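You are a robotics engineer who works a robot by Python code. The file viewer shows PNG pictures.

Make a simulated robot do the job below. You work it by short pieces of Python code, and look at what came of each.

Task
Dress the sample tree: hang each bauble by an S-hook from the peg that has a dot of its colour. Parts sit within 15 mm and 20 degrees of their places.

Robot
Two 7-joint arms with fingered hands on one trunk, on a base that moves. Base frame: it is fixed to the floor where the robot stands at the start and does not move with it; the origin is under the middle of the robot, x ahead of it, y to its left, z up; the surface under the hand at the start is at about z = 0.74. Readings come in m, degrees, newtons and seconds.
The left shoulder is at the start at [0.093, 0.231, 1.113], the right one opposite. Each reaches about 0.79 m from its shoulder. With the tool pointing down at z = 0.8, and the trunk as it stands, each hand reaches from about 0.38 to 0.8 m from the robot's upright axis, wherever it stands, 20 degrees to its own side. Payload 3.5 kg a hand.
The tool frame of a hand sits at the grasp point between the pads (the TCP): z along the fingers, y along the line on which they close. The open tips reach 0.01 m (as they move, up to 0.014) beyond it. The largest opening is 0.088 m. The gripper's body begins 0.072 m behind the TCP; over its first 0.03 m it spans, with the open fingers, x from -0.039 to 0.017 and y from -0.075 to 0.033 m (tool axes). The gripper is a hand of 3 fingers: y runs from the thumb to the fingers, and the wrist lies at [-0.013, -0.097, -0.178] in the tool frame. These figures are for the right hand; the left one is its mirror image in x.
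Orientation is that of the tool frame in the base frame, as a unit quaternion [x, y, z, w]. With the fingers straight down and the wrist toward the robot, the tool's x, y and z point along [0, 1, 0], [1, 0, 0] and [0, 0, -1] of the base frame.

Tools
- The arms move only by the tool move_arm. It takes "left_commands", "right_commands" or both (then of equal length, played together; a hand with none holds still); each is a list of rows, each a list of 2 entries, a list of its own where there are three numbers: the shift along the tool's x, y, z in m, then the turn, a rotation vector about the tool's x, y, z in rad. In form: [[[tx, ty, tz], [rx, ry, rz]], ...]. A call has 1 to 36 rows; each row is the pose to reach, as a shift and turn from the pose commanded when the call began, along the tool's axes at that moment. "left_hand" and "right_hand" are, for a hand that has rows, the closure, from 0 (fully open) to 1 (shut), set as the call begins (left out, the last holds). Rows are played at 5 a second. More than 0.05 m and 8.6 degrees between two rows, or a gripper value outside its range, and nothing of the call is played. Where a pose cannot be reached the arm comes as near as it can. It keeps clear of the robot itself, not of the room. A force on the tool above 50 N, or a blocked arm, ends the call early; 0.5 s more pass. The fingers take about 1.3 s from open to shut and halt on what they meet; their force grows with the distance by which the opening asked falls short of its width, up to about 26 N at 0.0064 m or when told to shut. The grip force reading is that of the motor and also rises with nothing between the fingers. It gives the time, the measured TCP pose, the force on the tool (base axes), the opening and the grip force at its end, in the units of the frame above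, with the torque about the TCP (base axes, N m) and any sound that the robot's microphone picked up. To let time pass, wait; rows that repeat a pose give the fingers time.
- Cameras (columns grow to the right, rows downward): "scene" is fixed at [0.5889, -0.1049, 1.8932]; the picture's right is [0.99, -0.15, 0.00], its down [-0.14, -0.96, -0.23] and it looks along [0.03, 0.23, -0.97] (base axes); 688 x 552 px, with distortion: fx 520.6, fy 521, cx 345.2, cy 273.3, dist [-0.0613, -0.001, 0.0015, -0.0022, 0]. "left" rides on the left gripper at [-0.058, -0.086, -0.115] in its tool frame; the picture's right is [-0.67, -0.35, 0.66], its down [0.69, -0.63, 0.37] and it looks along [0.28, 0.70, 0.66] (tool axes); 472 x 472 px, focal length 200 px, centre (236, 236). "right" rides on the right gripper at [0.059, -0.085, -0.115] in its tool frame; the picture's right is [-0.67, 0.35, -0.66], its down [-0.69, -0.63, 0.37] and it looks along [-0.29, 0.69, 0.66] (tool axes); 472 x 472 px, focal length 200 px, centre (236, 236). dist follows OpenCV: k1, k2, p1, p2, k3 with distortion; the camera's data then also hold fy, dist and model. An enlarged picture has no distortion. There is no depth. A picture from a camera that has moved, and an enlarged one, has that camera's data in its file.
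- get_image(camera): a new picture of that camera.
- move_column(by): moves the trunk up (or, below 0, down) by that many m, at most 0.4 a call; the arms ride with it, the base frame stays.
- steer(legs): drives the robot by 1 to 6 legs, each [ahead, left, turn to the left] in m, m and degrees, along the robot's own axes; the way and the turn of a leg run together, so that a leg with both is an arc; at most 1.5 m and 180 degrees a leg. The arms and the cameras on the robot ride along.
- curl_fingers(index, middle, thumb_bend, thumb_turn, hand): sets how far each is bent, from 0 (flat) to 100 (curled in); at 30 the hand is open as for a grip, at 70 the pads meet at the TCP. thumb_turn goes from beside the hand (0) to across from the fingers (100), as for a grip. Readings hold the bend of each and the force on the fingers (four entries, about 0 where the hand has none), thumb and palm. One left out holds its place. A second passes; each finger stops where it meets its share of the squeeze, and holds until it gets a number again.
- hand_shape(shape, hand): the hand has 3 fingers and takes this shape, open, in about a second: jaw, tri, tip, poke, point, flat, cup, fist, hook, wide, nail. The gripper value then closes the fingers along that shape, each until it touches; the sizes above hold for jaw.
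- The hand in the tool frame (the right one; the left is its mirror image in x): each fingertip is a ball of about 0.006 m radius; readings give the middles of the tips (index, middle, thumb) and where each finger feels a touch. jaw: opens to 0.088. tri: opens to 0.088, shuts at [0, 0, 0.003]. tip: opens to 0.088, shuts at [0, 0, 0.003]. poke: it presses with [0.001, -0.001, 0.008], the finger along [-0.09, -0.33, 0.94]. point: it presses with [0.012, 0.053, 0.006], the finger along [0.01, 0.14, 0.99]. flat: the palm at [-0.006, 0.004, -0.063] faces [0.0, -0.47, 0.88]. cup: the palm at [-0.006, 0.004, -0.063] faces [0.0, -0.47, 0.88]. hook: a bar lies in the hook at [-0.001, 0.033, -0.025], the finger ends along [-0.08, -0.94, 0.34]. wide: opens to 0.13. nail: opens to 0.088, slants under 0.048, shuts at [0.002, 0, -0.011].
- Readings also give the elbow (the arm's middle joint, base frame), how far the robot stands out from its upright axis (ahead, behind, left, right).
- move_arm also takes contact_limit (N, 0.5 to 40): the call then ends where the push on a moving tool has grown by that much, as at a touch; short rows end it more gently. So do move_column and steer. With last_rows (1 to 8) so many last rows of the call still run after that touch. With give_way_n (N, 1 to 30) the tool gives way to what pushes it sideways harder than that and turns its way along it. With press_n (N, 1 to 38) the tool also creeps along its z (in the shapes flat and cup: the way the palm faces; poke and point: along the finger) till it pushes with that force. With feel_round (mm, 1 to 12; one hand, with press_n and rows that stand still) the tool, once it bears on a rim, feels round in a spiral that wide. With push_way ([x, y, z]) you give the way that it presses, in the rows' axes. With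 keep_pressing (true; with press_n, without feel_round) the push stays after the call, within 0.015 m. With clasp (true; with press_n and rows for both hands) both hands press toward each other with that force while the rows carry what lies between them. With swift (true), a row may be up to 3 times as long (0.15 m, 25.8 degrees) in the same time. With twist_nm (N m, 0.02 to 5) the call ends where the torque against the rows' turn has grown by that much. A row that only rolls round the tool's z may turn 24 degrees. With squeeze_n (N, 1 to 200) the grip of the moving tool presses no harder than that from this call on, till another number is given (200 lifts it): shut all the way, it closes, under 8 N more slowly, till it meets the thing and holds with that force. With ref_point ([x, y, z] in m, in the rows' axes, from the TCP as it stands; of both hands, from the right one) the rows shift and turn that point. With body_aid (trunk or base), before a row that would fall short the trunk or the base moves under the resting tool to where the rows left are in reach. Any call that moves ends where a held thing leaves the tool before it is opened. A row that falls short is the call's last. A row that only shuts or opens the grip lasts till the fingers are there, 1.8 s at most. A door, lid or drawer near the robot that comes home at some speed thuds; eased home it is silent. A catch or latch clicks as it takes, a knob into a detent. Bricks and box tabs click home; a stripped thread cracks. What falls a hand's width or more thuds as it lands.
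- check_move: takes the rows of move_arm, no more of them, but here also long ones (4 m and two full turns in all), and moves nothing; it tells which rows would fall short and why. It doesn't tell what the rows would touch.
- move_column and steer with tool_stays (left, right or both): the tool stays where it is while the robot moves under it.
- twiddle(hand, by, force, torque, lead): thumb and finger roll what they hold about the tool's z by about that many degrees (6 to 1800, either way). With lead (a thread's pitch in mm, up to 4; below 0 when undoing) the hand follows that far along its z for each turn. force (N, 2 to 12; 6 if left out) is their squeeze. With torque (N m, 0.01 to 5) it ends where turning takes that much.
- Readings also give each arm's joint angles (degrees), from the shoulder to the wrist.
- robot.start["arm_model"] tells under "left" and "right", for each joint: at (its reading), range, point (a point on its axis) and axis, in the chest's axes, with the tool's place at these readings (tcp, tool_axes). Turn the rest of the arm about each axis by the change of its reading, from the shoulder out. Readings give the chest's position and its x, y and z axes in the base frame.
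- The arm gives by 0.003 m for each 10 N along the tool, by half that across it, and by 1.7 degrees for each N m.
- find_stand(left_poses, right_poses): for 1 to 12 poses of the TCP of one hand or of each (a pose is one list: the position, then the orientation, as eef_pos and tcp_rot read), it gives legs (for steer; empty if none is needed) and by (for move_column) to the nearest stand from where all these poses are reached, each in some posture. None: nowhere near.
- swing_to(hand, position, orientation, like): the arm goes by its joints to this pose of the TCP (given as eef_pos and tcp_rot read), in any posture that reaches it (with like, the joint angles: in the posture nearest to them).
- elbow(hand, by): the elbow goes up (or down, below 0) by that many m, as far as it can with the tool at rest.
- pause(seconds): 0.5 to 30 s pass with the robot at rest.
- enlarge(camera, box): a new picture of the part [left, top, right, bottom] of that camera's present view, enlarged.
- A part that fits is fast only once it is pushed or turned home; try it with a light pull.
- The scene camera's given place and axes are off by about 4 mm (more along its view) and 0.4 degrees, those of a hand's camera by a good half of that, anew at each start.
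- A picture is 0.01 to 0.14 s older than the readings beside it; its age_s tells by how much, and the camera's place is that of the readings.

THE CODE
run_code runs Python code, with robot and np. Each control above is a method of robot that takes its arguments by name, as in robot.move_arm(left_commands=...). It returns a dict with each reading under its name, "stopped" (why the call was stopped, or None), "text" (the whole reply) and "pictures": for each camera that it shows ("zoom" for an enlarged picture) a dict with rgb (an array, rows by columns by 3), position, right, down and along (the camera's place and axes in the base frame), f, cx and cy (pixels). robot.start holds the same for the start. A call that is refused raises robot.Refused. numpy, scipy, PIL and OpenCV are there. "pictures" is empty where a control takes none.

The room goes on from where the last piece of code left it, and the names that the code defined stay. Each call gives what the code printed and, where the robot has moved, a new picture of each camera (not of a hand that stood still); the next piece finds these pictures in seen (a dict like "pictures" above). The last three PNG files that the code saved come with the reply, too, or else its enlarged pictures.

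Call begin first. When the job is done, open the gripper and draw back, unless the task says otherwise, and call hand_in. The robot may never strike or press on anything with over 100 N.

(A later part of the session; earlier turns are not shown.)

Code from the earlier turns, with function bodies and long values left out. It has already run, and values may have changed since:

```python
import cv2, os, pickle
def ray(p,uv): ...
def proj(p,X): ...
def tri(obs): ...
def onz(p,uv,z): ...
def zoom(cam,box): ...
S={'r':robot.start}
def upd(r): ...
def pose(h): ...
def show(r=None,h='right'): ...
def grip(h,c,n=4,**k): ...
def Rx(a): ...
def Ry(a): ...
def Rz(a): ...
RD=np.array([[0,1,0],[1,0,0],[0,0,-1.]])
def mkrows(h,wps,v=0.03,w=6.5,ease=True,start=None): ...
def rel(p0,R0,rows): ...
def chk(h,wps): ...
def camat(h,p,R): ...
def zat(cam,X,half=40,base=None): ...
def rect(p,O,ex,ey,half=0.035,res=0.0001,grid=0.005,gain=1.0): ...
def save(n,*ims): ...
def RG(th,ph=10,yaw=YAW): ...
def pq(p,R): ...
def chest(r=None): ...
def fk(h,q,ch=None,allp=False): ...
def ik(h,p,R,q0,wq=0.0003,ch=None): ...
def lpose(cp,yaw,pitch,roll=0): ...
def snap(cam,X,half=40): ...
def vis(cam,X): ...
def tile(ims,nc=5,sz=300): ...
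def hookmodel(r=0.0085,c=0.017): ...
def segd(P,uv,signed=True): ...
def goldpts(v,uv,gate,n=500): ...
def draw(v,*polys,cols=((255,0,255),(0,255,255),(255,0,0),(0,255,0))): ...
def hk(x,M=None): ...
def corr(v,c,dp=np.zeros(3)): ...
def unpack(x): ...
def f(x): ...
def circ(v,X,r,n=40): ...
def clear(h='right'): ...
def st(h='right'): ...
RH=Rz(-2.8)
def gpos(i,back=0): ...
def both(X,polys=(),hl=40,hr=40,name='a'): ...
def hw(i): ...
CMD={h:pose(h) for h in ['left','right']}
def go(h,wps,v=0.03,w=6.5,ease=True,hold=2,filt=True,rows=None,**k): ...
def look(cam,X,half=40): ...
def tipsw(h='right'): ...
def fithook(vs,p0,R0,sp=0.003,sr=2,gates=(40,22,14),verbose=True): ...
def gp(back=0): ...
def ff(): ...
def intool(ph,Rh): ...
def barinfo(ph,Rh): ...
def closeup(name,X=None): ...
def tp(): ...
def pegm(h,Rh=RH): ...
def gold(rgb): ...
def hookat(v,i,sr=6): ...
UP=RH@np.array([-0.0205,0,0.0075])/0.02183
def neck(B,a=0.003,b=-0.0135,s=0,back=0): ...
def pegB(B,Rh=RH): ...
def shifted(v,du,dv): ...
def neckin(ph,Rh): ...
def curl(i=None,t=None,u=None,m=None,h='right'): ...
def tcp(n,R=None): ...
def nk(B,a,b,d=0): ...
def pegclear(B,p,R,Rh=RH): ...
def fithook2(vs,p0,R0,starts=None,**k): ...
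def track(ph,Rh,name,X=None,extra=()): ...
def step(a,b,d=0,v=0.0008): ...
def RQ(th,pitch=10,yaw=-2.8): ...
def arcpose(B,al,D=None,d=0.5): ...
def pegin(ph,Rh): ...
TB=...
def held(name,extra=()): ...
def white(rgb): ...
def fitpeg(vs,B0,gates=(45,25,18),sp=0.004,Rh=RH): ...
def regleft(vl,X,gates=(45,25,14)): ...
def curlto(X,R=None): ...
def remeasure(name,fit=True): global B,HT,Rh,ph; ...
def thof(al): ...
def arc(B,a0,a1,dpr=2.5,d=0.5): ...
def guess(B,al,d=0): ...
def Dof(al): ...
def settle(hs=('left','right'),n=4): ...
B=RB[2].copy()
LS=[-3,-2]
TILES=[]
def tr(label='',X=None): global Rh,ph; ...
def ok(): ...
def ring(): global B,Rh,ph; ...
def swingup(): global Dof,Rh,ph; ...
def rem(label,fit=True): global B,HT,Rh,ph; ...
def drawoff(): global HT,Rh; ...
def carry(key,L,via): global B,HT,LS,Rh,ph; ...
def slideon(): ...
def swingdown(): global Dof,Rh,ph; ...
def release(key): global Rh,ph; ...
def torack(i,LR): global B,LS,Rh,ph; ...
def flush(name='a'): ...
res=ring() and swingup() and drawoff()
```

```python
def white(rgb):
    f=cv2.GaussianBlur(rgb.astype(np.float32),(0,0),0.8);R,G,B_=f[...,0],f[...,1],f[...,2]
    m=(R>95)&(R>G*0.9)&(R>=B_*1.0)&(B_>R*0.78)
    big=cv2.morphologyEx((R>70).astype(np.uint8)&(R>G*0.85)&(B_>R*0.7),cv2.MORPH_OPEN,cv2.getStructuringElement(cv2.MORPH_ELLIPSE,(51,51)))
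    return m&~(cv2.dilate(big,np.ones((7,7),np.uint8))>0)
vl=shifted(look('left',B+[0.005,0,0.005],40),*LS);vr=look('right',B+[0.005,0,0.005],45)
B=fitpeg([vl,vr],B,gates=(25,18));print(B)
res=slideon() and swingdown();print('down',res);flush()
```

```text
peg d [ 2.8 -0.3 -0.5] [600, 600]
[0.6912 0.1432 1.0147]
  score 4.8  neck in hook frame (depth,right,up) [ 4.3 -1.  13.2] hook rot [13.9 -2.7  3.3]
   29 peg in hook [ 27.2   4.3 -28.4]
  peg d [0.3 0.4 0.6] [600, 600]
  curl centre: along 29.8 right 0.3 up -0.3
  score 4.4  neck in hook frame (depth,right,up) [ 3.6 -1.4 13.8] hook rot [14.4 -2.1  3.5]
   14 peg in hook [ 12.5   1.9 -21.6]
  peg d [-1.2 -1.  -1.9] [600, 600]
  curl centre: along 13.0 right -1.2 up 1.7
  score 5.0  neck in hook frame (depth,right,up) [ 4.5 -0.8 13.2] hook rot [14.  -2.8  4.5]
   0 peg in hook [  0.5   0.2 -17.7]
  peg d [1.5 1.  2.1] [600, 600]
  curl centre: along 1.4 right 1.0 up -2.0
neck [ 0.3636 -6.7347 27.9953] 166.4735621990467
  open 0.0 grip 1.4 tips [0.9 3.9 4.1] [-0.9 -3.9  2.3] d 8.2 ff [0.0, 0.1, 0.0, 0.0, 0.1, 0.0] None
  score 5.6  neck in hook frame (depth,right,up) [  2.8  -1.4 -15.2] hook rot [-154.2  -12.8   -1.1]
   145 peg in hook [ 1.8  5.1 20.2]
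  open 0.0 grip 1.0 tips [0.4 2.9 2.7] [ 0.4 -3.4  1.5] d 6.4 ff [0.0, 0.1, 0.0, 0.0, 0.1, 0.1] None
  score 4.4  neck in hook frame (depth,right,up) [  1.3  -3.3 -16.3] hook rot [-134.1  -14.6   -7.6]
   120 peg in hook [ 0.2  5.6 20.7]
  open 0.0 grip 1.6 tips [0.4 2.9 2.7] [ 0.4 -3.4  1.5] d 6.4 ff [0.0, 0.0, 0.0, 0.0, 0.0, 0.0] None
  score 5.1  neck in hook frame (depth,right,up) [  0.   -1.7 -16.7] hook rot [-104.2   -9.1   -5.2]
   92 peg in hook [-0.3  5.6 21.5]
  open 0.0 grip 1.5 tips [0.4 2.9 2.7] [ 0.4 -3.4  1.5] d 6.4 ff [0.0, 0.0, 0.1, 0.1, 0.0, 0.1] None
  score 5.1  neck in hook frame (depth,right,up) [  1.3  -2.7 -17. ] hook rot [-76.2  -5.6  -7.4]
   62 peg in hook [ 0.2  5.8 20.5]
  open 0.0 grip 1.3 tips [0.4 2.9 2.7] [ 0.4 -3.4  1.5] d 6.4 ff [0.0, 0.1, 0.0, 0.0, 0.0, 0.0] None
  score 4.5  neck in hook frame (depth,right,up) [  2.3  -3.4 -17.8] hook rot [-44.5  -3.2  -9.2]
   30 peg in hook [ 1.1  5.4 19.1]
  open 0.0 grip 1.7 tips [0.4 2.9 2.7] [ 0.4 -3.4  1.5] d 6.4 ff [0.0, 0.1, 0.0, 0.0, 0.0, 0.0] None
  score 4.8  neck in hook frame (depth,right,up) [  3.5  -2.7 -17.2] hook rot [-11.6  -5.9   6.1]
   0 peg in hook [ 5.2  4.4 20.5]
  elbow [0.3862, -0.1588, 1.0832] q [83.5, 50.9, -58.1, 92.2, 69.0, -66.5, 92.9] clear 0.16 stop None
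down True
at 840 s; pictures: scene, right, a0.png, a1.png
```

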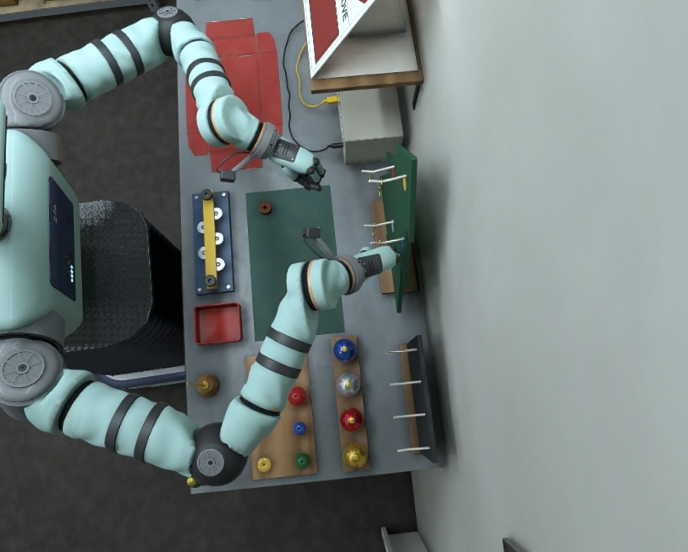

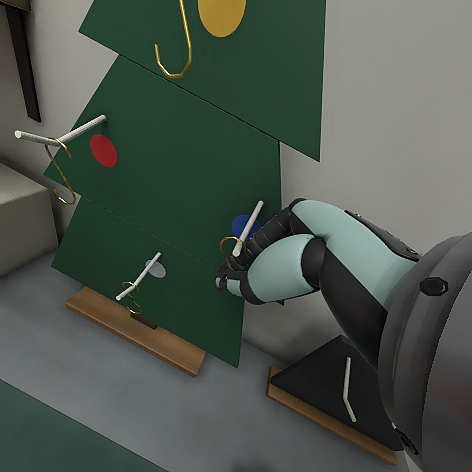

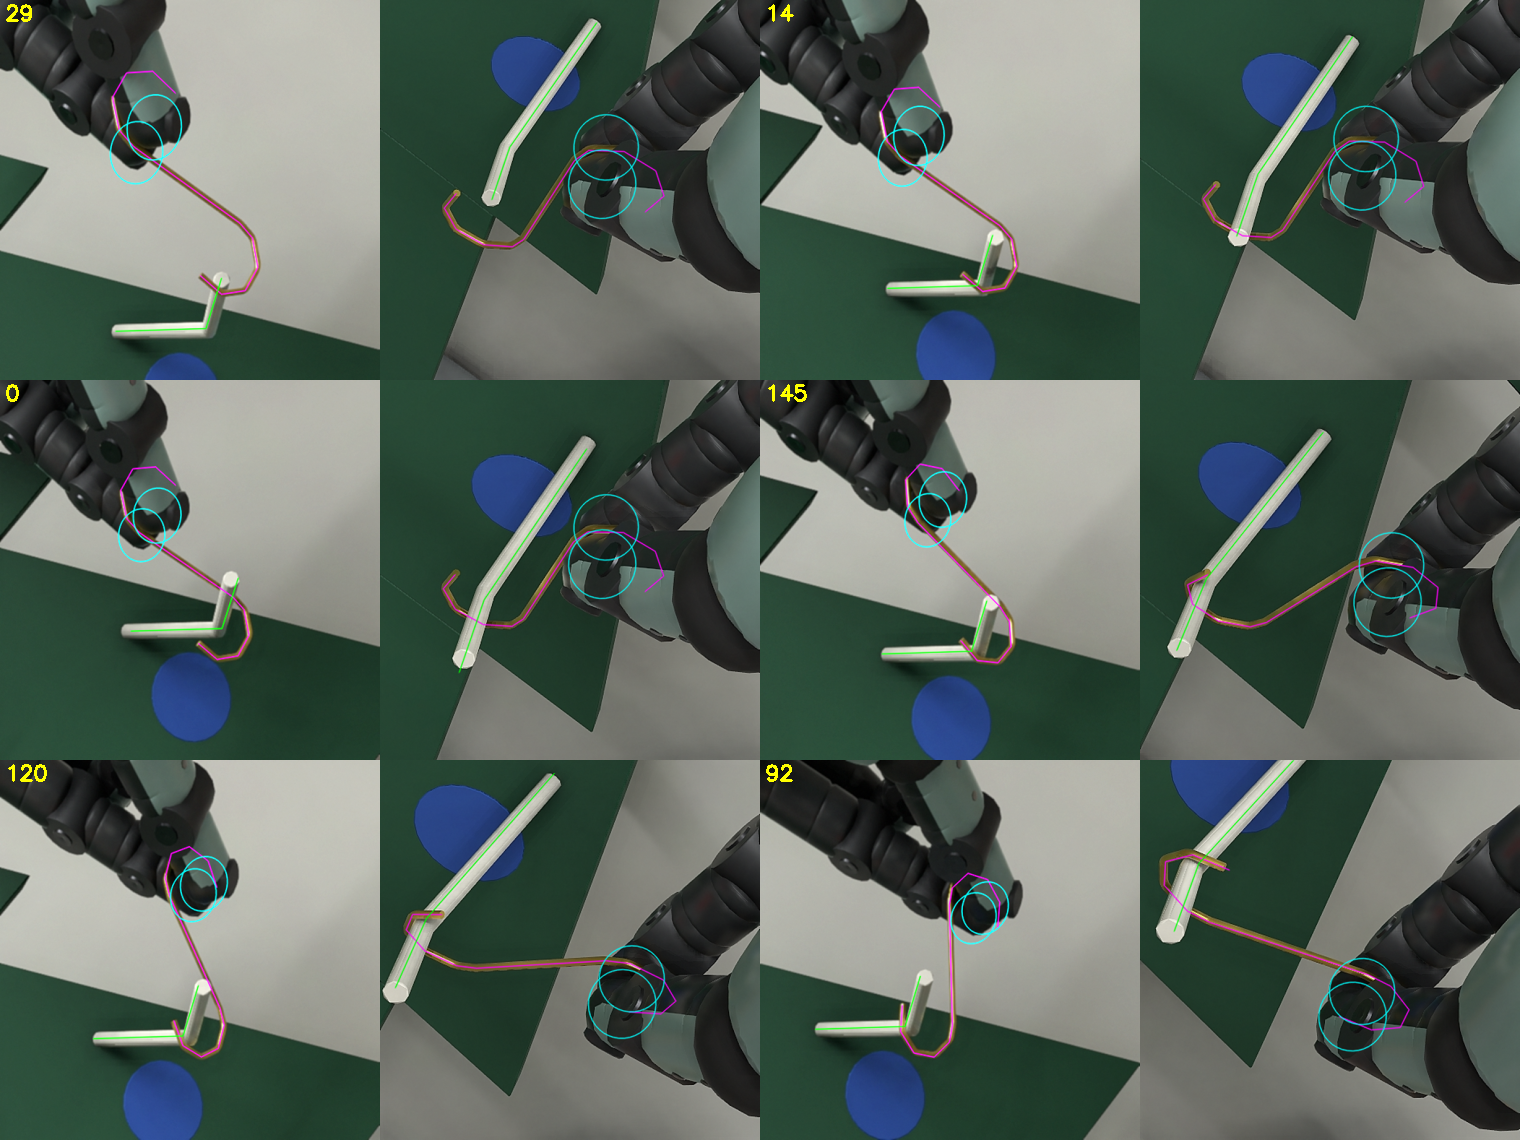

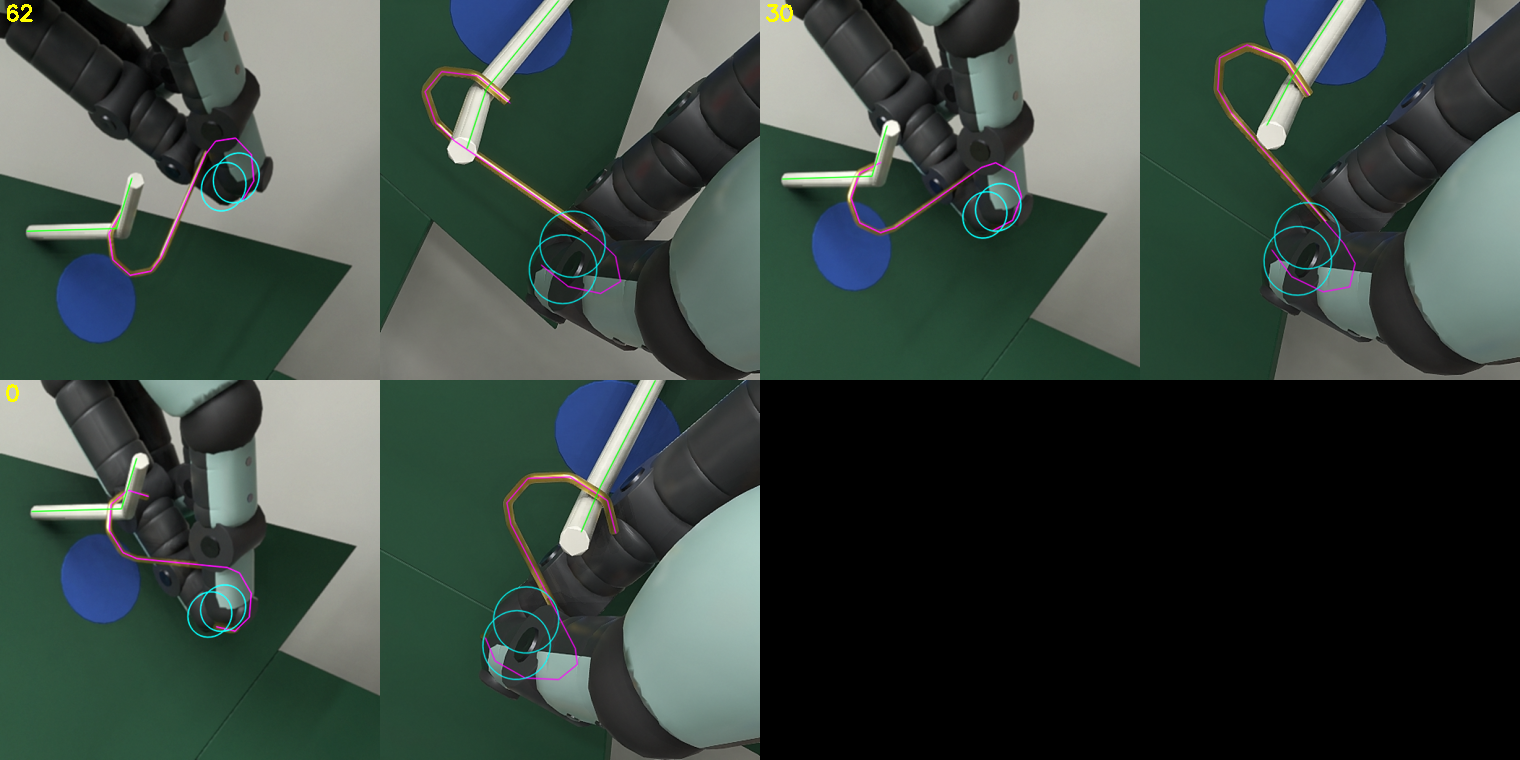

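```python
res=release('blue');print(res);flush()
```

```text
open 0.0136 grip 0.0 tips [-0.1 12.   3. ] [ -0.2 -13.2   2.2] d 25.2 ff [0.1, 0.0, 0.0, 0.0, 0.1, 0.1] None
  score 4.7  neck in hook frame (depth,right,up) [  2.1   0.9 -15.4] hook rot [-0.7 -2.4  2.3]
   open peg in hook [ 2.1  0.5 23.8]
  open 0.0136 grip 0.0 tips [-0.1 12.   3. ] [ -0.2 -13.2   2.2] d 25.2 ff [0.0, 0.0, 0.0, 0.0, 0.1, 0.0] None
  score 4.3  neck in hook frame (depth,right,up) [  0.3  29.3 -13.3] hook rot [-0.4 -2.5  1.8]
   out peg in hook [ 1.3 -0.3 24.4]
  elbow [0.3505, -0.2141, 1.0947] q [78.7, 63.0, -55.5, 113.2, 69.8, -72.4, 103.6] clear 0.148 stop None
  score 3.4  neck in hook frame (depth,right,up) [-70.9  32.7  -4. ] hook rot [-0.6 -2.9  1.6]
   away peg in hook [ 1.6  0.  24.2]
True
at 849 s; pictures: scene, right, a0.png
```

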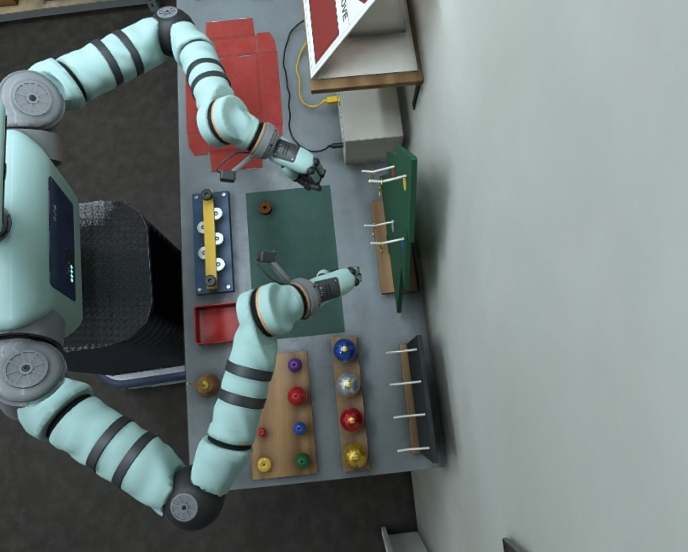

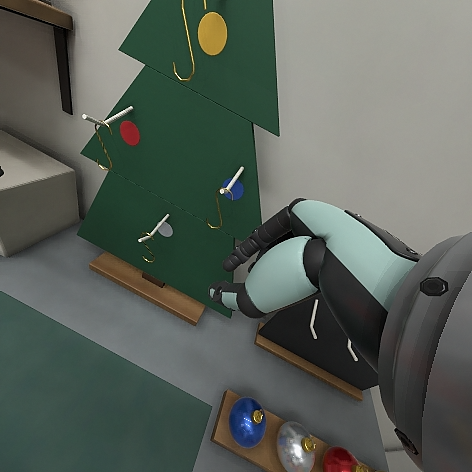

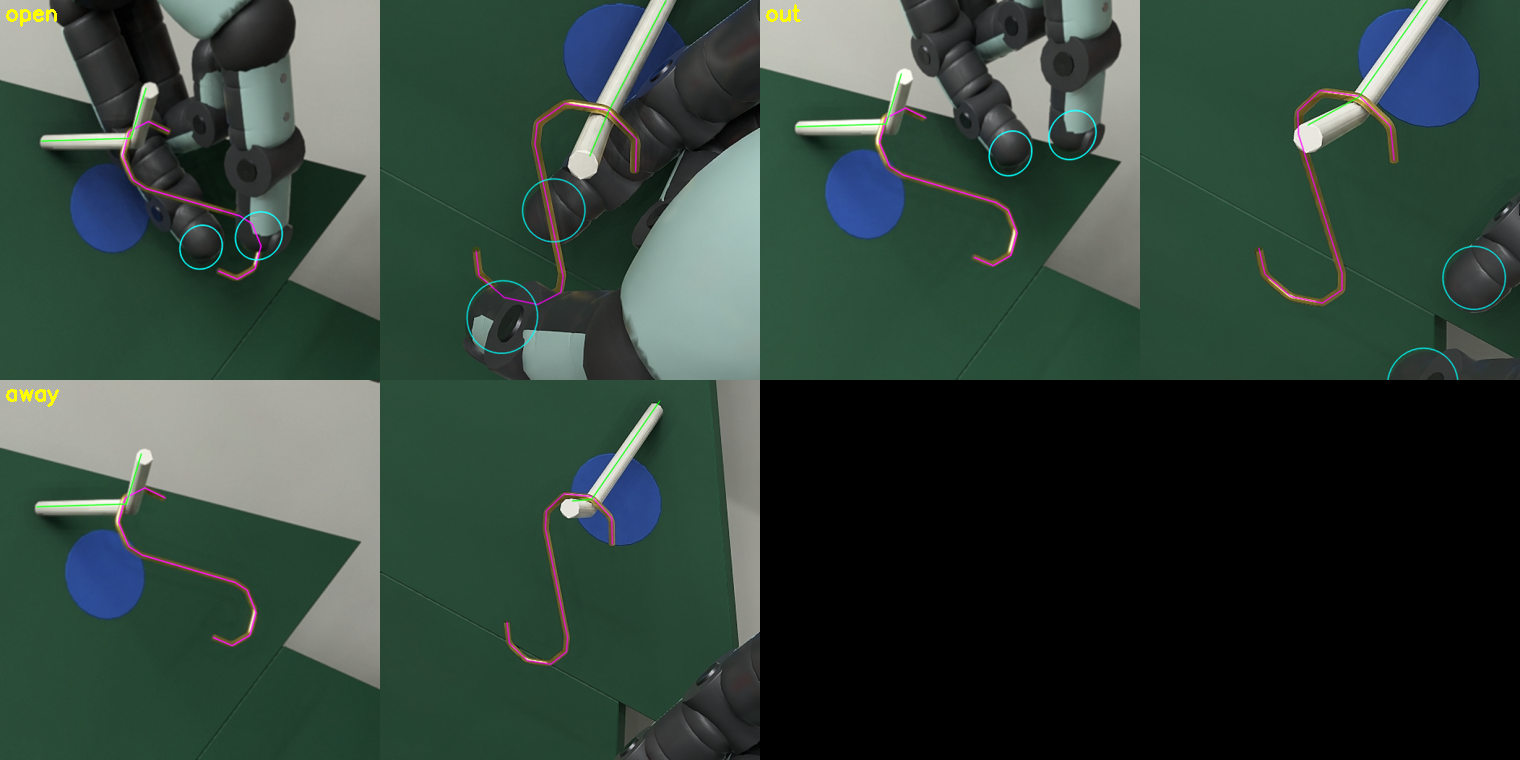

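```python
def RBB(beta=45,yaw=20,psi=0,pit=0):
    b=np.radians(beta);z=np.array([np.cos(b),0,-np.sin(b)]);y=np.array([0,-1.,0]);R=np.stack([np.cross(y,z),y,z],1)
    return RH@Rx(psi)@Ry(-pit)@Rz(yaw)@R
print(Rx(55)@[0,0,1])
BC={'blue':np.array([0.603,-0.009,0.768]),'silver':np.array([0.5995,-0.0816,0.768]),'red':np.array([0.596,-0.154,0.768]),'yellow':np.array([0.5925,-0.2266,0.768])}
CT=np.array([-0.002,0,-0.008])
def bp(C,R): return C-R@CT,R
for yaw in [20,30]:
  for q0 in [S['r']['right_joint angles'],[70,70,-60,110,-110,80,-20]]:
    print('yaw',yaw)
    for k in ['blue','yellow','silver','red']:
        q=np.array(q0,float)
        for nm,(p,R) in [('pick',bp(BC[k],RBB(45,yaw))),('55',bp(TB[k]+[0,0.037,-0.06],RBB(45,yaw,55))),('0',bp(TB[k]+[0,0,-0.092],RBB(45,yaw)))]:
            q,ep,er=ik('right',p,R,q,wq=0.003);pts=fk('right',q,allp=True)[2];print(' ',k,nm,q.round(),round(ep,1),round(er,1),'elbow',pts[3].round(2),'wrist',pts[5].round(2))
```

```text
[ 0.     -0.8192  0.5736]
yaw 20
  blue pick [  34.   34.  -37.  103.   18. -102.  167.] 0.0 0.0 elbow [ 0.25 -0.16  0.86] wrist [0.45 0.05 0.88]
  blue 55 [ 54.   3.  -9.  93.  35. -98. 170.] 0.0 0.0 elbow [0.33 0.01 0.89] wrist [0.54 0.12 1.06]
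  blue 0 [  61.    4.  -23.   82.   15. -119.  156.] 0.0 0.0 elbow [0.35 0.02 0.91] wrist [0.54 0.2  1.04]
  yellow pick [ 20.  61. -25.  99.  22. -66. 155.] 0.0 0.1 elbow [ 0.18 -0.27  0.94] wrist [ 0.44 -0.17  0.88]
  yellow 55 [  73.  -13.    4.   85.   26. -111.  170.] 0.0 0.1 elbow [0.36 0.11 0.96] wrist [0.54 0.19 1.17]
  yellow 0 [  78.   -8.  -12.   71.   12. -128.  154.] 0.0 0.0 elbow [0.37 0.1  0.99] wrist [0.54 0.27 1.15]
  silver pick [ 30.  45. -34. 105.  21. -92. 165.] 0.0 0.0 elbow [ 0.23 -0.21  0.89] wrist [ 0.45 -0.03  0.88]
  silver 55 [ 50.  -2. -18.  77.  17. -75. 170.] 0.0 0.0 elbow [0.31 0.04 0.87] wrist [0.54 0.19 0.95]
  silver 0 [ 60.  -6. -28.  59.  -2. -99. 162.] 0.0 0.0 elbow [0.33 0.07 0.91] wrist [0.54 0.27 0.93]
  red pick [ 25.  55. -31. 104.  22. -80. 161.] 0.0 0.0 elbow [ 0.2  -0.25  0.92] wrist [ 0.45 -0.1   0.88]
  red 55 [ 65. -16.  -6.  72.  12. -87. 170.] 0.0 0.1 elbow [0.33 0.12 0.93] wrist [0.54 0.26 1.06]
  red 0 [  77.  -15.  -18.   49.   -1. -108.  162.] 0.0 0.0 elbow [0.35 0.14 0.98] wrist [0.55 0.33 1.03]
yaw 20
  blue pick [ 111.   31. -145.  102. -162.   76.   16.] 1.0 2.9 elbow [ 0.42 -0.04  1.15] wrist [0.46 0.05 0.89]
  blue 55 [ 114.   45. -110.   95. -148.   47.   30.] 0.0 0.0 elbow [ 0.4  -0.09  1.2 ] wrist [0.54 0.12 1.06]
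  blue 0 [ 125.   23. -129.   83. -134.   76.  -15.] 0.0 0.0 elbow [0.4  0.03 1.22] wrist [0.54 0.2  1.04]
  yellow pick [  61.   82.  -81.   96. -162.   50.  -39.] 4.2 13.9 elbow [ 0.25 -0.29  1.08] wrist [ 0.47 -0.2   0.92]
  yellow 55 [ 102.   37.  -69.   86. -151.   80.  -11.] 0.0 0.0 elbow [ 0.42 -0.07  1.14] wrist [0.54 0.19 1.17]
  yellow 0 [ 123.   24. -102.   73. -146.  101.  -45.] 0.0 0.0 elbow [0.4  0.03 1.22] wrist [0.54 0.27 1.15]
  silver pick [ 109.   43. -145.  103. -162.   71.   10.] 2.9 8.5 elbow [ 0.41 -0.1   1.16] wrist [ 0.47 -0.01  0.9 ]
  silver 55 [ 101.   27. -109.   79. -160.   49.   37.] 0.0 0.0 elbow [ 0.42 -0.02  1.11] wrist [0.54 0.19 0.95]
  silver 0 [ 108.    6. -126.   59. -139.   79.  -18.] 0.0 0.0 elbow [0.41 0.09 1.11] wrist [0.54 0.27 0.93]
  red pick [ 108.   55. -145.  101. -162.   61.    3.] 4.0 12.2 elbow [ 0.38 -0.16  1.17] wrist [ 0.48 -0.08  0.91]
  red 55 [ 113.   22. -104.   73. -141.   53.   22.] 0.0 0.0 elbow [0.42 0.02 1.17] wrist [0.54 0.26 1.06]
  red 0 [ 119.    1. -120.   50. -129.   85.  -34.] 0.0 0.1 elbow [0.39 0.13 1.15] wrist [0.55 0.33 1.03]
yaw 30
  blue pick [ 34.  42. -41. 106.  19. -90. 161.] 0.0 0.0 elbow [ 0.25 -0.19  0.89] wrist [0.45 0.02 0.88]
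  blue 55 [ 53.  16. -20.  96.  37. -82. 169.] 0.0 0.0 elbow [ 0.34 -0.05  0.89] wrist [0.53 0.11 1.04]
  blue 0 [  60.   14.  -29.   88.   26. -113.  153.] 0.0 0.0 elbow [ 0.36 -0.02  0.92] wrist [0.53 0.17 1.04]
  yellow pick [ 17.  62. -20.  97.  23. -52. 139.] 0.0 0.1 elbow [ 0.17 -0.28  0.94] wrist [ 0.43 -0.2   0.88]
  yellow 55 [  68.   -0.   -9.   90.   35. -100.  170.] 0.0 0.1 elbow [0.37 0.05 0.95] wrist [0.53 0.18 1.15]
  yellow 0 [  76.    1.  -20.   79.   26. -126.  151.] 0.0 0.0 elbow [0.38 0.06 0.98] wrist [0.54 0.24 1.15]
  silver pick [ 29.  52. -36. 107.  20. -79. 157.] 0.0 0.0 elbow [ 0.22 -0.23  0.91] wrist [ 0.44 -0.05  0.88]
  silver 55 [ 50.   6. -28.  79.  17. -62. 169.] 0.0 0.0 elbow [ 0.31 -0.    0.87] wrist [0.53 0.18 0.93]
  silver 0 [ 58.   1. -34.  67.   5. -94. 155.] 0.0 0.0 elbow [0.33 0.04 0.9 ] wrist [0.54 0.24 0.93]
  red pick [ 23.  59. -29. 104.  21. -65. 151.] 0.0 0.1 elbow [ 0.19 -0.26  0.93] wrist [ 0.44 -0.13  0.88]
  red 55 [ 62.  -5. -19.  76.  18. -77. 170.] 0.0 0.0 elbow [0.34 0.07 0.92] wrist [0.54 0.24 1.04]
  red 0 [  72.   -8.  -27.   60.    9. -105.  155.] 0.0 0.0 elbow [0.36 0.1  0.96] wrist [0.54 0.31 1.03]
yaw 30
  blue pick [ 112.   35. -145.  103. -162.   69.   11.] 3.1 9.1 elbow [ 0.42 -0.06  1.16] wrist [0.47 0.04 0.9 ]
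  blue 55 [ 104.   48. -100.   97. -162.   48.   24.] 0.4 1.4 elbow [ 0.4  -0.12  1.16] wrist [0.53 0.11 1.04]
  blue 0 [ 122.   31. -124.   89. -146.   73.  -18.] 0.0 0.0 elbow [ 0.41 -0.01  1.21] wrist [0.53 0.17 1.04]
  yellow pick [  15.   59.  -12.   93. -162.   45.  -89.] 2.8 9.1 elbow [ 0.16 -0.27  0.93] wrist [ 0.44 -0.23  0.89]
  yellow 55 [  93.   37.  -61.   91. -162.   76.  -16.] 0.0 0.1 elbow [ 0.42 -0.08  1.1 ] wrist [0.53 0.18 1.15]
  yellow 0 [ 118.   31.  -95.   80. -154.   97.  -50.] 0.0 0.0 elbow [ 0.41 -0.01  1.21] wrist [0.54 0.24 1.15]
  silver pick [ 111.   48. -145.  103. -162.   61.    3.] 4.5 13.8 elbow [ 0.4  -0.12  1.17] wrist [ 0.48 -0.03  0.91]
  silver 55 [ 113.   20. -129.   79. -162.   40.   58.] 1.8 5.7 elbow [0.42 0.02 1.15] wrist [0.54 0.19 0.95]
  silver 0 [ 115.    6. -137.   68. -134.   63.   -6.] 0.0 0.1 elbow [0.4  0.09 1.14] wrist [0.54 0.24 0.93]
  red pick [  40.   75.  -51.   99. -162.   50.  -61.] 4.6 15.1 elbow [ 0.23 -0.29  1.02] wrist [ 0.47 -0.17  0.91]
  red 55 [ 101.   25.  -90.   77. -162.   58.   15.] 0.1 0.2 elbow [ 0.42 -0.01  1.11] wrist [0.54 0.24 1.04]
  red 0 [ 115.   10. -111.   61. -143.   83.  -34.] 0.0 0.0 elbow [0.41 0.08 1.15] wrist [0.54 0.31 1.03]
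at 849 s; pictures: none, as the robot has not moved
```

```python
Rv=Rz(25)@Rx(15)@RD
go('right',[(np.array([0.59,0.08,0.96]),Rv)],v=0.015,w=4);st()
upd(robot.hand_shape(shape='jaw',hand='right'))
ims=[]
for c in [0.25,0.45]:
    go('right',None,rows=[CMD['right']]*5,filt=False,right_hand=c,squeeze_n=5);print(S['r']['right_opening'],S['r']['right_fingertips'],S['r']['right_bend'])
    p,R=CMD['right'];v=look('left',p-0.04*R[:,2],75)
    ims.append(rect(v,p-0.04*R[:,2]+0.008*R[:,0],R[:,1],-R[:,2],half=0.07,res=0.0002,grid=0.01,gain=1.6))
print(R.T@(v['position']-p))
save('a',*ims)
vb=[look('right',BC[k]+[0,0,0.015],40) for k in ['blue','silver']]
save('b',*[cv2.resize(v['rgb'],None,fx=1.5,fy=1.5,interpolation=cv2.INTER_CUBIC) for v in vb])
```

```text
elbow [0.3338, -0.2282, 1.1068] q [79.1, 67.1, -56.9, 104.9, 100.2, -66.4, 55.2] clear 0.158 stop None
0.0653 [[0.0048, 0.0394, 0.0027], [-0.0098, 0.0383, 0.0024], [0.0003, -0.0394, 0.0016]] [40.0, 40.0, 41.0, 99.0]
0.0481 [[0.0053, 0.0304, 0.003], [-0.0083, 0.0295, 0.0027], [0.0002, -0.0311, 0.0022]] [48.0, 48.0, 48.0, 100.0]
[ 0.2607 -0.0287 -0.0226]
at 858 s; pictures: scene, right, a.png, b.png
```

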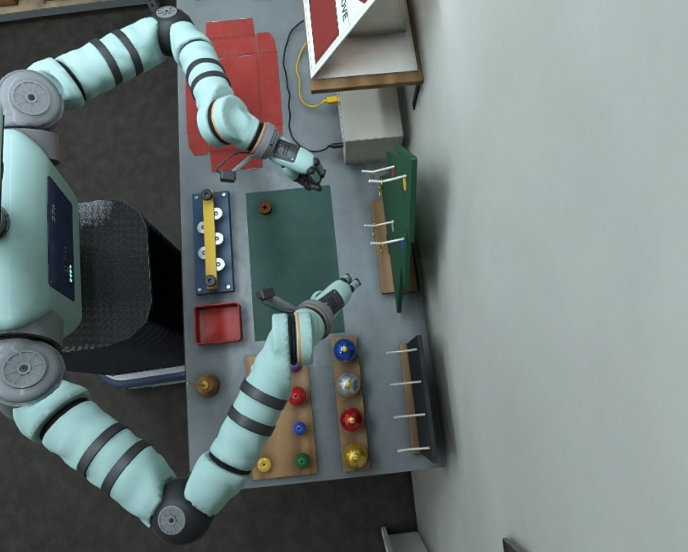

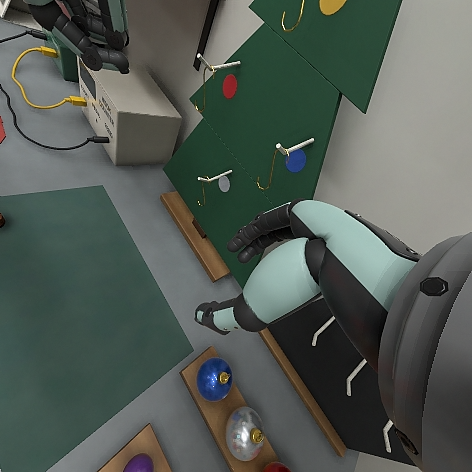

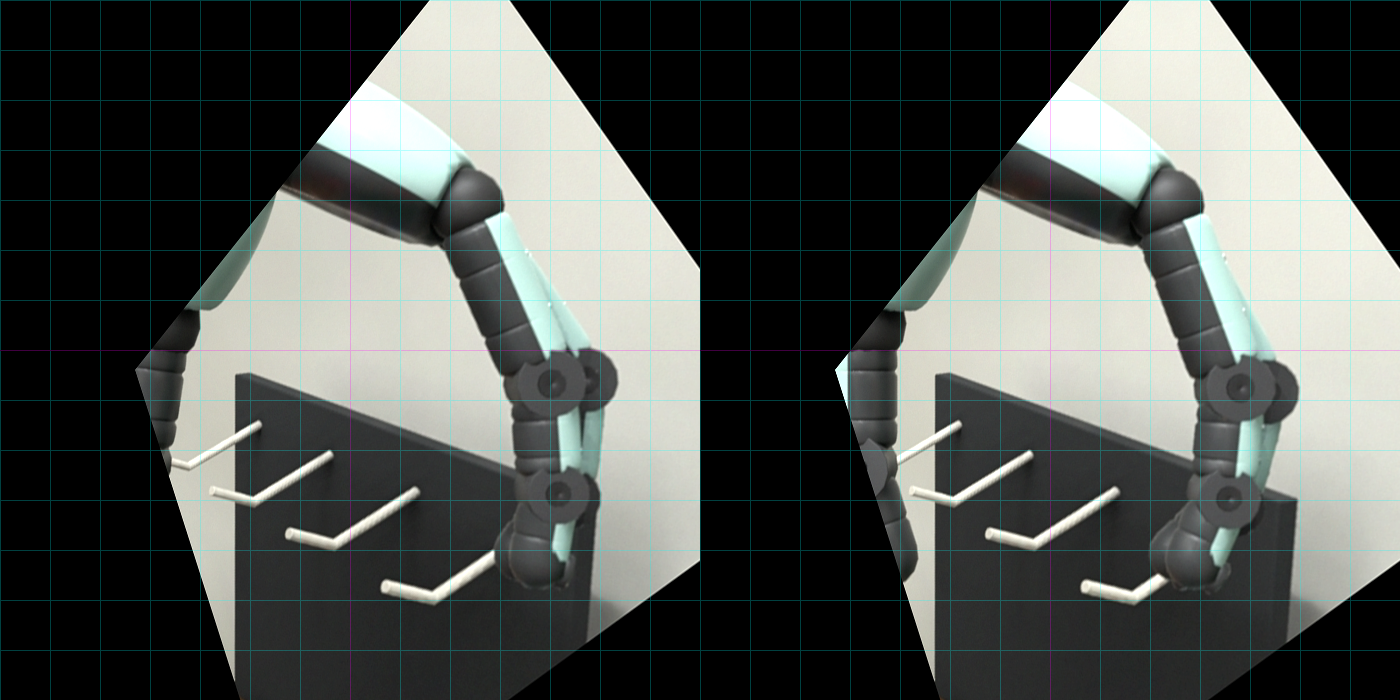

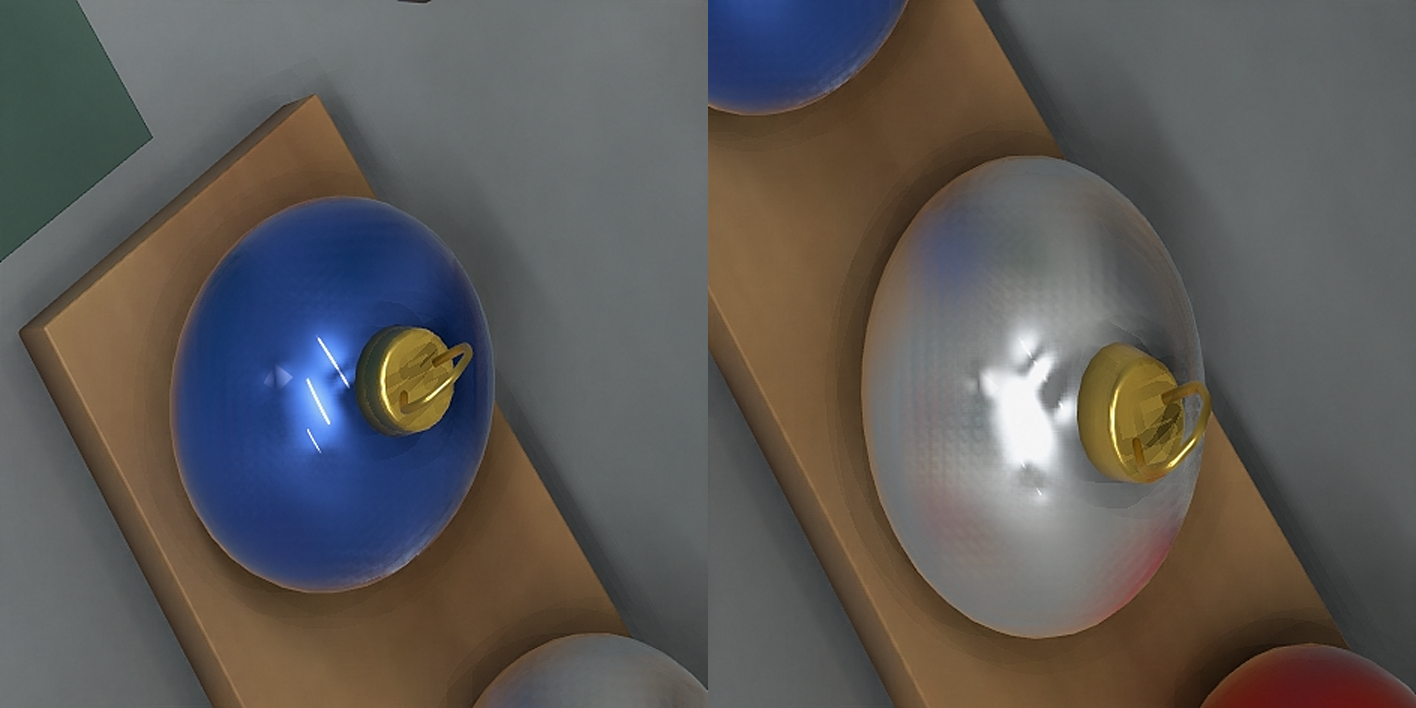

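```python
def handpts(o=0.0):
    # o: extra half opening in mm
    segs=[((5,31+o,3),(6,37+.7*o,-10),6,7.5),((6,37+.7*o,-10),(7.5,39+.3*o,-32),7.5,8),((7.5,39+.3*o,-32),(9,24.5,-69),8,8),
      ((-9,31+o,3),(-9.5,38+.7*o,-10),6,7.5),((-9.5,38+.7*o,-10),(-10,42+.3*o,-32),7.5,8),((-10,42+.3*o,-32),(-11,23,-72),8,8),
      ((0,-31-o,2),(0,-37-.7*o,-18),6.5,9),((0,-37-.7*o,-18),(-2,-35-.3*o,-47),9,11),((-2,-35,-47),(-8,-35,-80),11,20),
      ((-3,10,-80),(-10,-45,-115),19,32),((-10,-45,-115),(-13,-75,-140),32,36),((-13,-75,-140),(-13,-97,-178),36,48),((59,-85,-115),(30,-75,-135),20,8)]
    P=[];Rr=[]
    for a,b,r0,r1 in segs:
        for t in np.linspace(0,1,5): P.append(np.array(a)*(1-t)+np.array(b)*t);Rr.append(r0*(1-t)+r1*t)
    return np.array(P)/1000,np.array(Rr)/1000
CT=np.array([-0.0015,0,0.0022])
def dseg(P,a,b):
    a=np.array(a);b=np.array(b);t=np.clip((P-a)@(b-a)/((b-a)@(b-a)+1e-12),0,1);return np.linalg.norm(a+t[:,None]*(b-a)-P,axis=1)
def dbox(P,lo,hi): return np.linalg.norm(np.maximum(np.maximum(np.array(lo)-P,P-np.array(hi)),0),axis=1)
ROW=['yellow','red','silver','blue']
def pickclear(k,R,present):
    P,r=handpts(6);W=BC[k]+(P-CT)@R.T;d={}
    d['table']=(W[:,2]-0.752-r).min()
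    d['beads']=(dbox(W,[0.385,-0.26,0.7],[0.52,0.0,0.795])-r).min()
    d['rack']=(dbox(W,[0.668,-0.225,0.88],[0.75,-0.03,0.915])-r).min()
    d['own']=(dseg(W,BC[k]+[0,0,0.025],BC[k]+[0,0,0.035])-r-0.007).min()
    d['nb']=min([1]+[min((np.linalg.norm(W-BC[j],axis=1)-r-0.025).min(),(dseg(W,BC[j],BC[j]+[0,0,0.035])-r-0.007).min()) for j in present if j!=k])
    return d
def hangC(k,psi):
    s=psi/50;E=TB[k]+RH@np.array([0,0.0085*s,-0.0575+0.02*s]);return E-RH@Rx(psi)@[0,0,0.035]
def hangclear(k,R,C,o,done):
    P,r=handpts(o);W=C+(P-CT)@R.T;d={}
    d['board']=(0.037-((W-TB[k])@RH)[:,0]-r).min();d['table']=(W[:,2]-0.74-r).min()
    d['peg']=min(min((dseg(W,b+UP*0.022,b)-r-0.002).min(),(dseg(W,b,b+[0.037,0,0.015])-r-0.002).min(),(dseg(W,b-[0,0,0.005],b-[0,0,0.04])-r-0.009).min()) for b in TB.values())
    d['bb']=min([1]+[(np.linalg.norm(W-(TB[j]-[0,0,0.092]),axis=1)-r-0.025).min() for j in done])
    return d
def RW(yaw,pit,th): return RH@Rz(yaw)@Ry(-pit)@Rx(th)@RD
out=[]
for yaw in [-20,-30,-40,-50,-60,-70]:
  for pit in [0,10,20,30]:
    for th in [25,35,45,55]:
        R=RW(yaw,pit,th);m={}
        for i,k in enumerate(ROW):
            for a,b in pickclear(k,R,ROW[i:]).items(): m['p_'+a]=min(m.get('p_'+a,1),b)
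            for psi in [0,25,50]:
                Rp=RH@Rx(psi)@RH.T@R
                for a,b in hangclear(k,Rp,hangC(k,psi),4 if psi==0 else 0,ROW[:i]).items(): m['h_'+a]=min(m.get('h_'+a,1),b)
        out.append((min(m.values()),yaw,pit,th,m))
out.sort(key=lambda t:-t[0])
for t in out[:25]: print(t[1:4],{a:round(b*1000) for a,b in t[4].items()})
```

```text
(-60, 0, 35) {'p_table': 5, 'p_beads': 16, 'p_rack': 86, 'p_own': 26, 'p_nb': 12, 'h_board': 8, 'h_table': 65, 'h_peg': 15, 'h_bb': 14}
(-50, 0, 45) {'p_table': 4, 'p_beads': 5, 'p_rack': 89, 'p_own': 28, 'p_nb': 18, 'h_board': 5, 'h_table': 64, 'h_peg': 18, 'h_bb': 27}
(-60, 0, 45) {'p_table': 4, 'p_beads': 5, 'p_rack': 94, 'p_own': 28, 'p_nb': 12, 'h_board': 9, 'h_table': 64, 'h_peg': 18, 'h_bb': 26}
(-70, 0, 45) {'p_table': 4, 'p_beads': 6, 'p_rack': 99, 'p_own': 28, 'p_nb': 8, 'h_board': 14, 'h_table': 64, 'h_peg': 17, 'h_bb': 21}
(-50, 10, 35) {'p_table': 4, 'p_beads': 7, 'p_rack': 81, 'p_own': 21, 'p_nb': 18, 'h_board': 5, 'h_table': 64, 'h_peg': 9, 'h_bb': 26}
(-60, 10, 35) {'p_table': 4, 'p_beads': 8, 'p_rack': 86, 'p_own': 21, 'p_nb': 13, 'h_board': 9, 'h_table': 64, 'h_peg': 9, 'h_bb': 24}
(-70, 10, 35) {'p_table': 4, 'p_beads': 10, 'p_rack': 90, 'p_own': 21, 'p_nb': 8, 'h_board': 14, 'h_table': 64, 'h_peg': 9, 'h_bb': 12}
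(-50, 0, 35) {'p_table': 5, 'p_beads': 16, 'p_rack': 81, 'p_own': 26, 'p_nb': 18, 'h_board': 4, 'h_table': 65, 'h_peg': 15, 'h_bb': 18}
(-50, 10, 25) {'p_table': 4, 'p_beads': 16, 'p_rack': 75, 'p_own': 18, 'p_nb': 18, 'h_board': 4, 'h_table': 64, 'h_peg': 7, 'h_bb': 18}
(-60, 10, 25) {'p_table': 4, 'p_beads': 19, 'p_rack': 78, 'p_own': 18, 'p_nb': 12, 'h_board': 9, 'h_table': 64, 'h_peg': 7, 'h_bb': 9}
(-70, 0, 35) {'p_table': 5, 'p_beads': 18, 'p_rack': 91, 'p_own': 26, 'p_nb': 8, 'h_board': 14, 'h_table': 65, 'h_peg': 15, 'h_bb': 3}
(-50, 0, 25) {'p_table': 6, 'p_beads': 25, 'p_rack': 71, 'p_own': 24, 'p_nb': 17, 'h_board': 3, 'h_table': 66, 'h_peg': 6, 'h_bb': 8}
(-40, 10, 35) {'p_table': 4, 'p_beads': 7, 'p_rack': 78, 'p_own': 21, 'p_nb': 24, 'h_board': 1, 'h_table': 64, 'h_peg': 10, 'h_bb': 20}
(-40, 0, 45) {'p_table': 4, 'p_beads': 6, 'p_rack': 84, 'p_own': 28, 'p_nb': 24, 'h_board': 1, 'h_table': 64, 'h_peg': 18, 'h_bb': 21}
(-40, 10, 25) {'p_table': 4, 'p_beads': 15, 'p_rack': 71, 'p_own': 18, 'p_nb': 24, 'h_board': 0, 'h_table': 64, 'h_peg': 7, 'h_bb': 15}
(-70, 10, 25) {'p_table': 4, 'p_beads': 22, 'p_rack': 78, 'p_own': 18, 'p_nb': 7, 'h_board': 13, 'h_table': 64, 'h_peg': 2, 'h_bb': 0}
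(-40, 0, 35) {'p_table': 5, 'p_beads': 16, 'p_rack': 76, 'p_own': 26, 'p_nb': 24, 'h_board': 0, 'h_table': 65, 'h_peg': 16, 'h_bb': 13}
(-70, 10, 45) {'p_table': 4, 'p_beads': -1, 'p_rack': 96, 'p_own': 23, 'p_nb': 8, 'h_board': 15, 'h_table': 64, 'h_peg': 13, 'h_bb': 21}
(-30, 10, 45) {'p_table': 4, 'p_beads': -2, 'p_rack': 79, 'p_own': 23, 'p_nb': 31, 'h_board': -1, 'h_table': 64, 'h_peg': 14, 'h_bb': 20}
(-30, 10, 35) {'p_table': 4, 'p_beads': 7, 'p_rack': 74, 'p_own': 21, 'p_nb': 30, 'h_board': -2, 'h_table': 64, 'h_peg': 10, 'h_bb': 14}
(-40, 0, 25) {'p_table': 6, 'p_beads': 24, 'p_rack': 67, 'p_own': 24, 'p_nb': 24, 'h_board': -2, 'h_table': 66, 'h_peg': 8, 'h_bb': 7}
(-20, 20, 35) {'p_table': -2, 'p_beads': -1, 'p_rack': 73, 'p_own': 16, 'p_nb': 37, 'h_board': -1, 'h_table': 58, 'h_peg': 5, 'h_bb': 17}
(-50, 20, 35) {'p_table': -2, 'p_beads': -2, 'p_rack': 81, 'p_own': 16, 'p_nb': 20, 'h_board': 6, 'h_table': 58, 'h_peg': 4, 'h_bb': 31}
(-60, 20, 35) {'p_table': -2, 'p_beads': -1, 'p_rack': 84, 'p_own': 16, 'p_nb': 14, 'h_board': 10, 'h_table': 58, 'h_peg': 4, 'h_bb': 26}
(-70, 20, 35) {'p_table': -2, 'p_beads': 2, 'p_rack': 88, 'p_own': 16, 'p_nb': 8, 'h_board': 15, 'h_table': 58, 'h_peg': 4, 'h_bb': 20}
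at 858 s; pictures: none, as the robot has not moved
```

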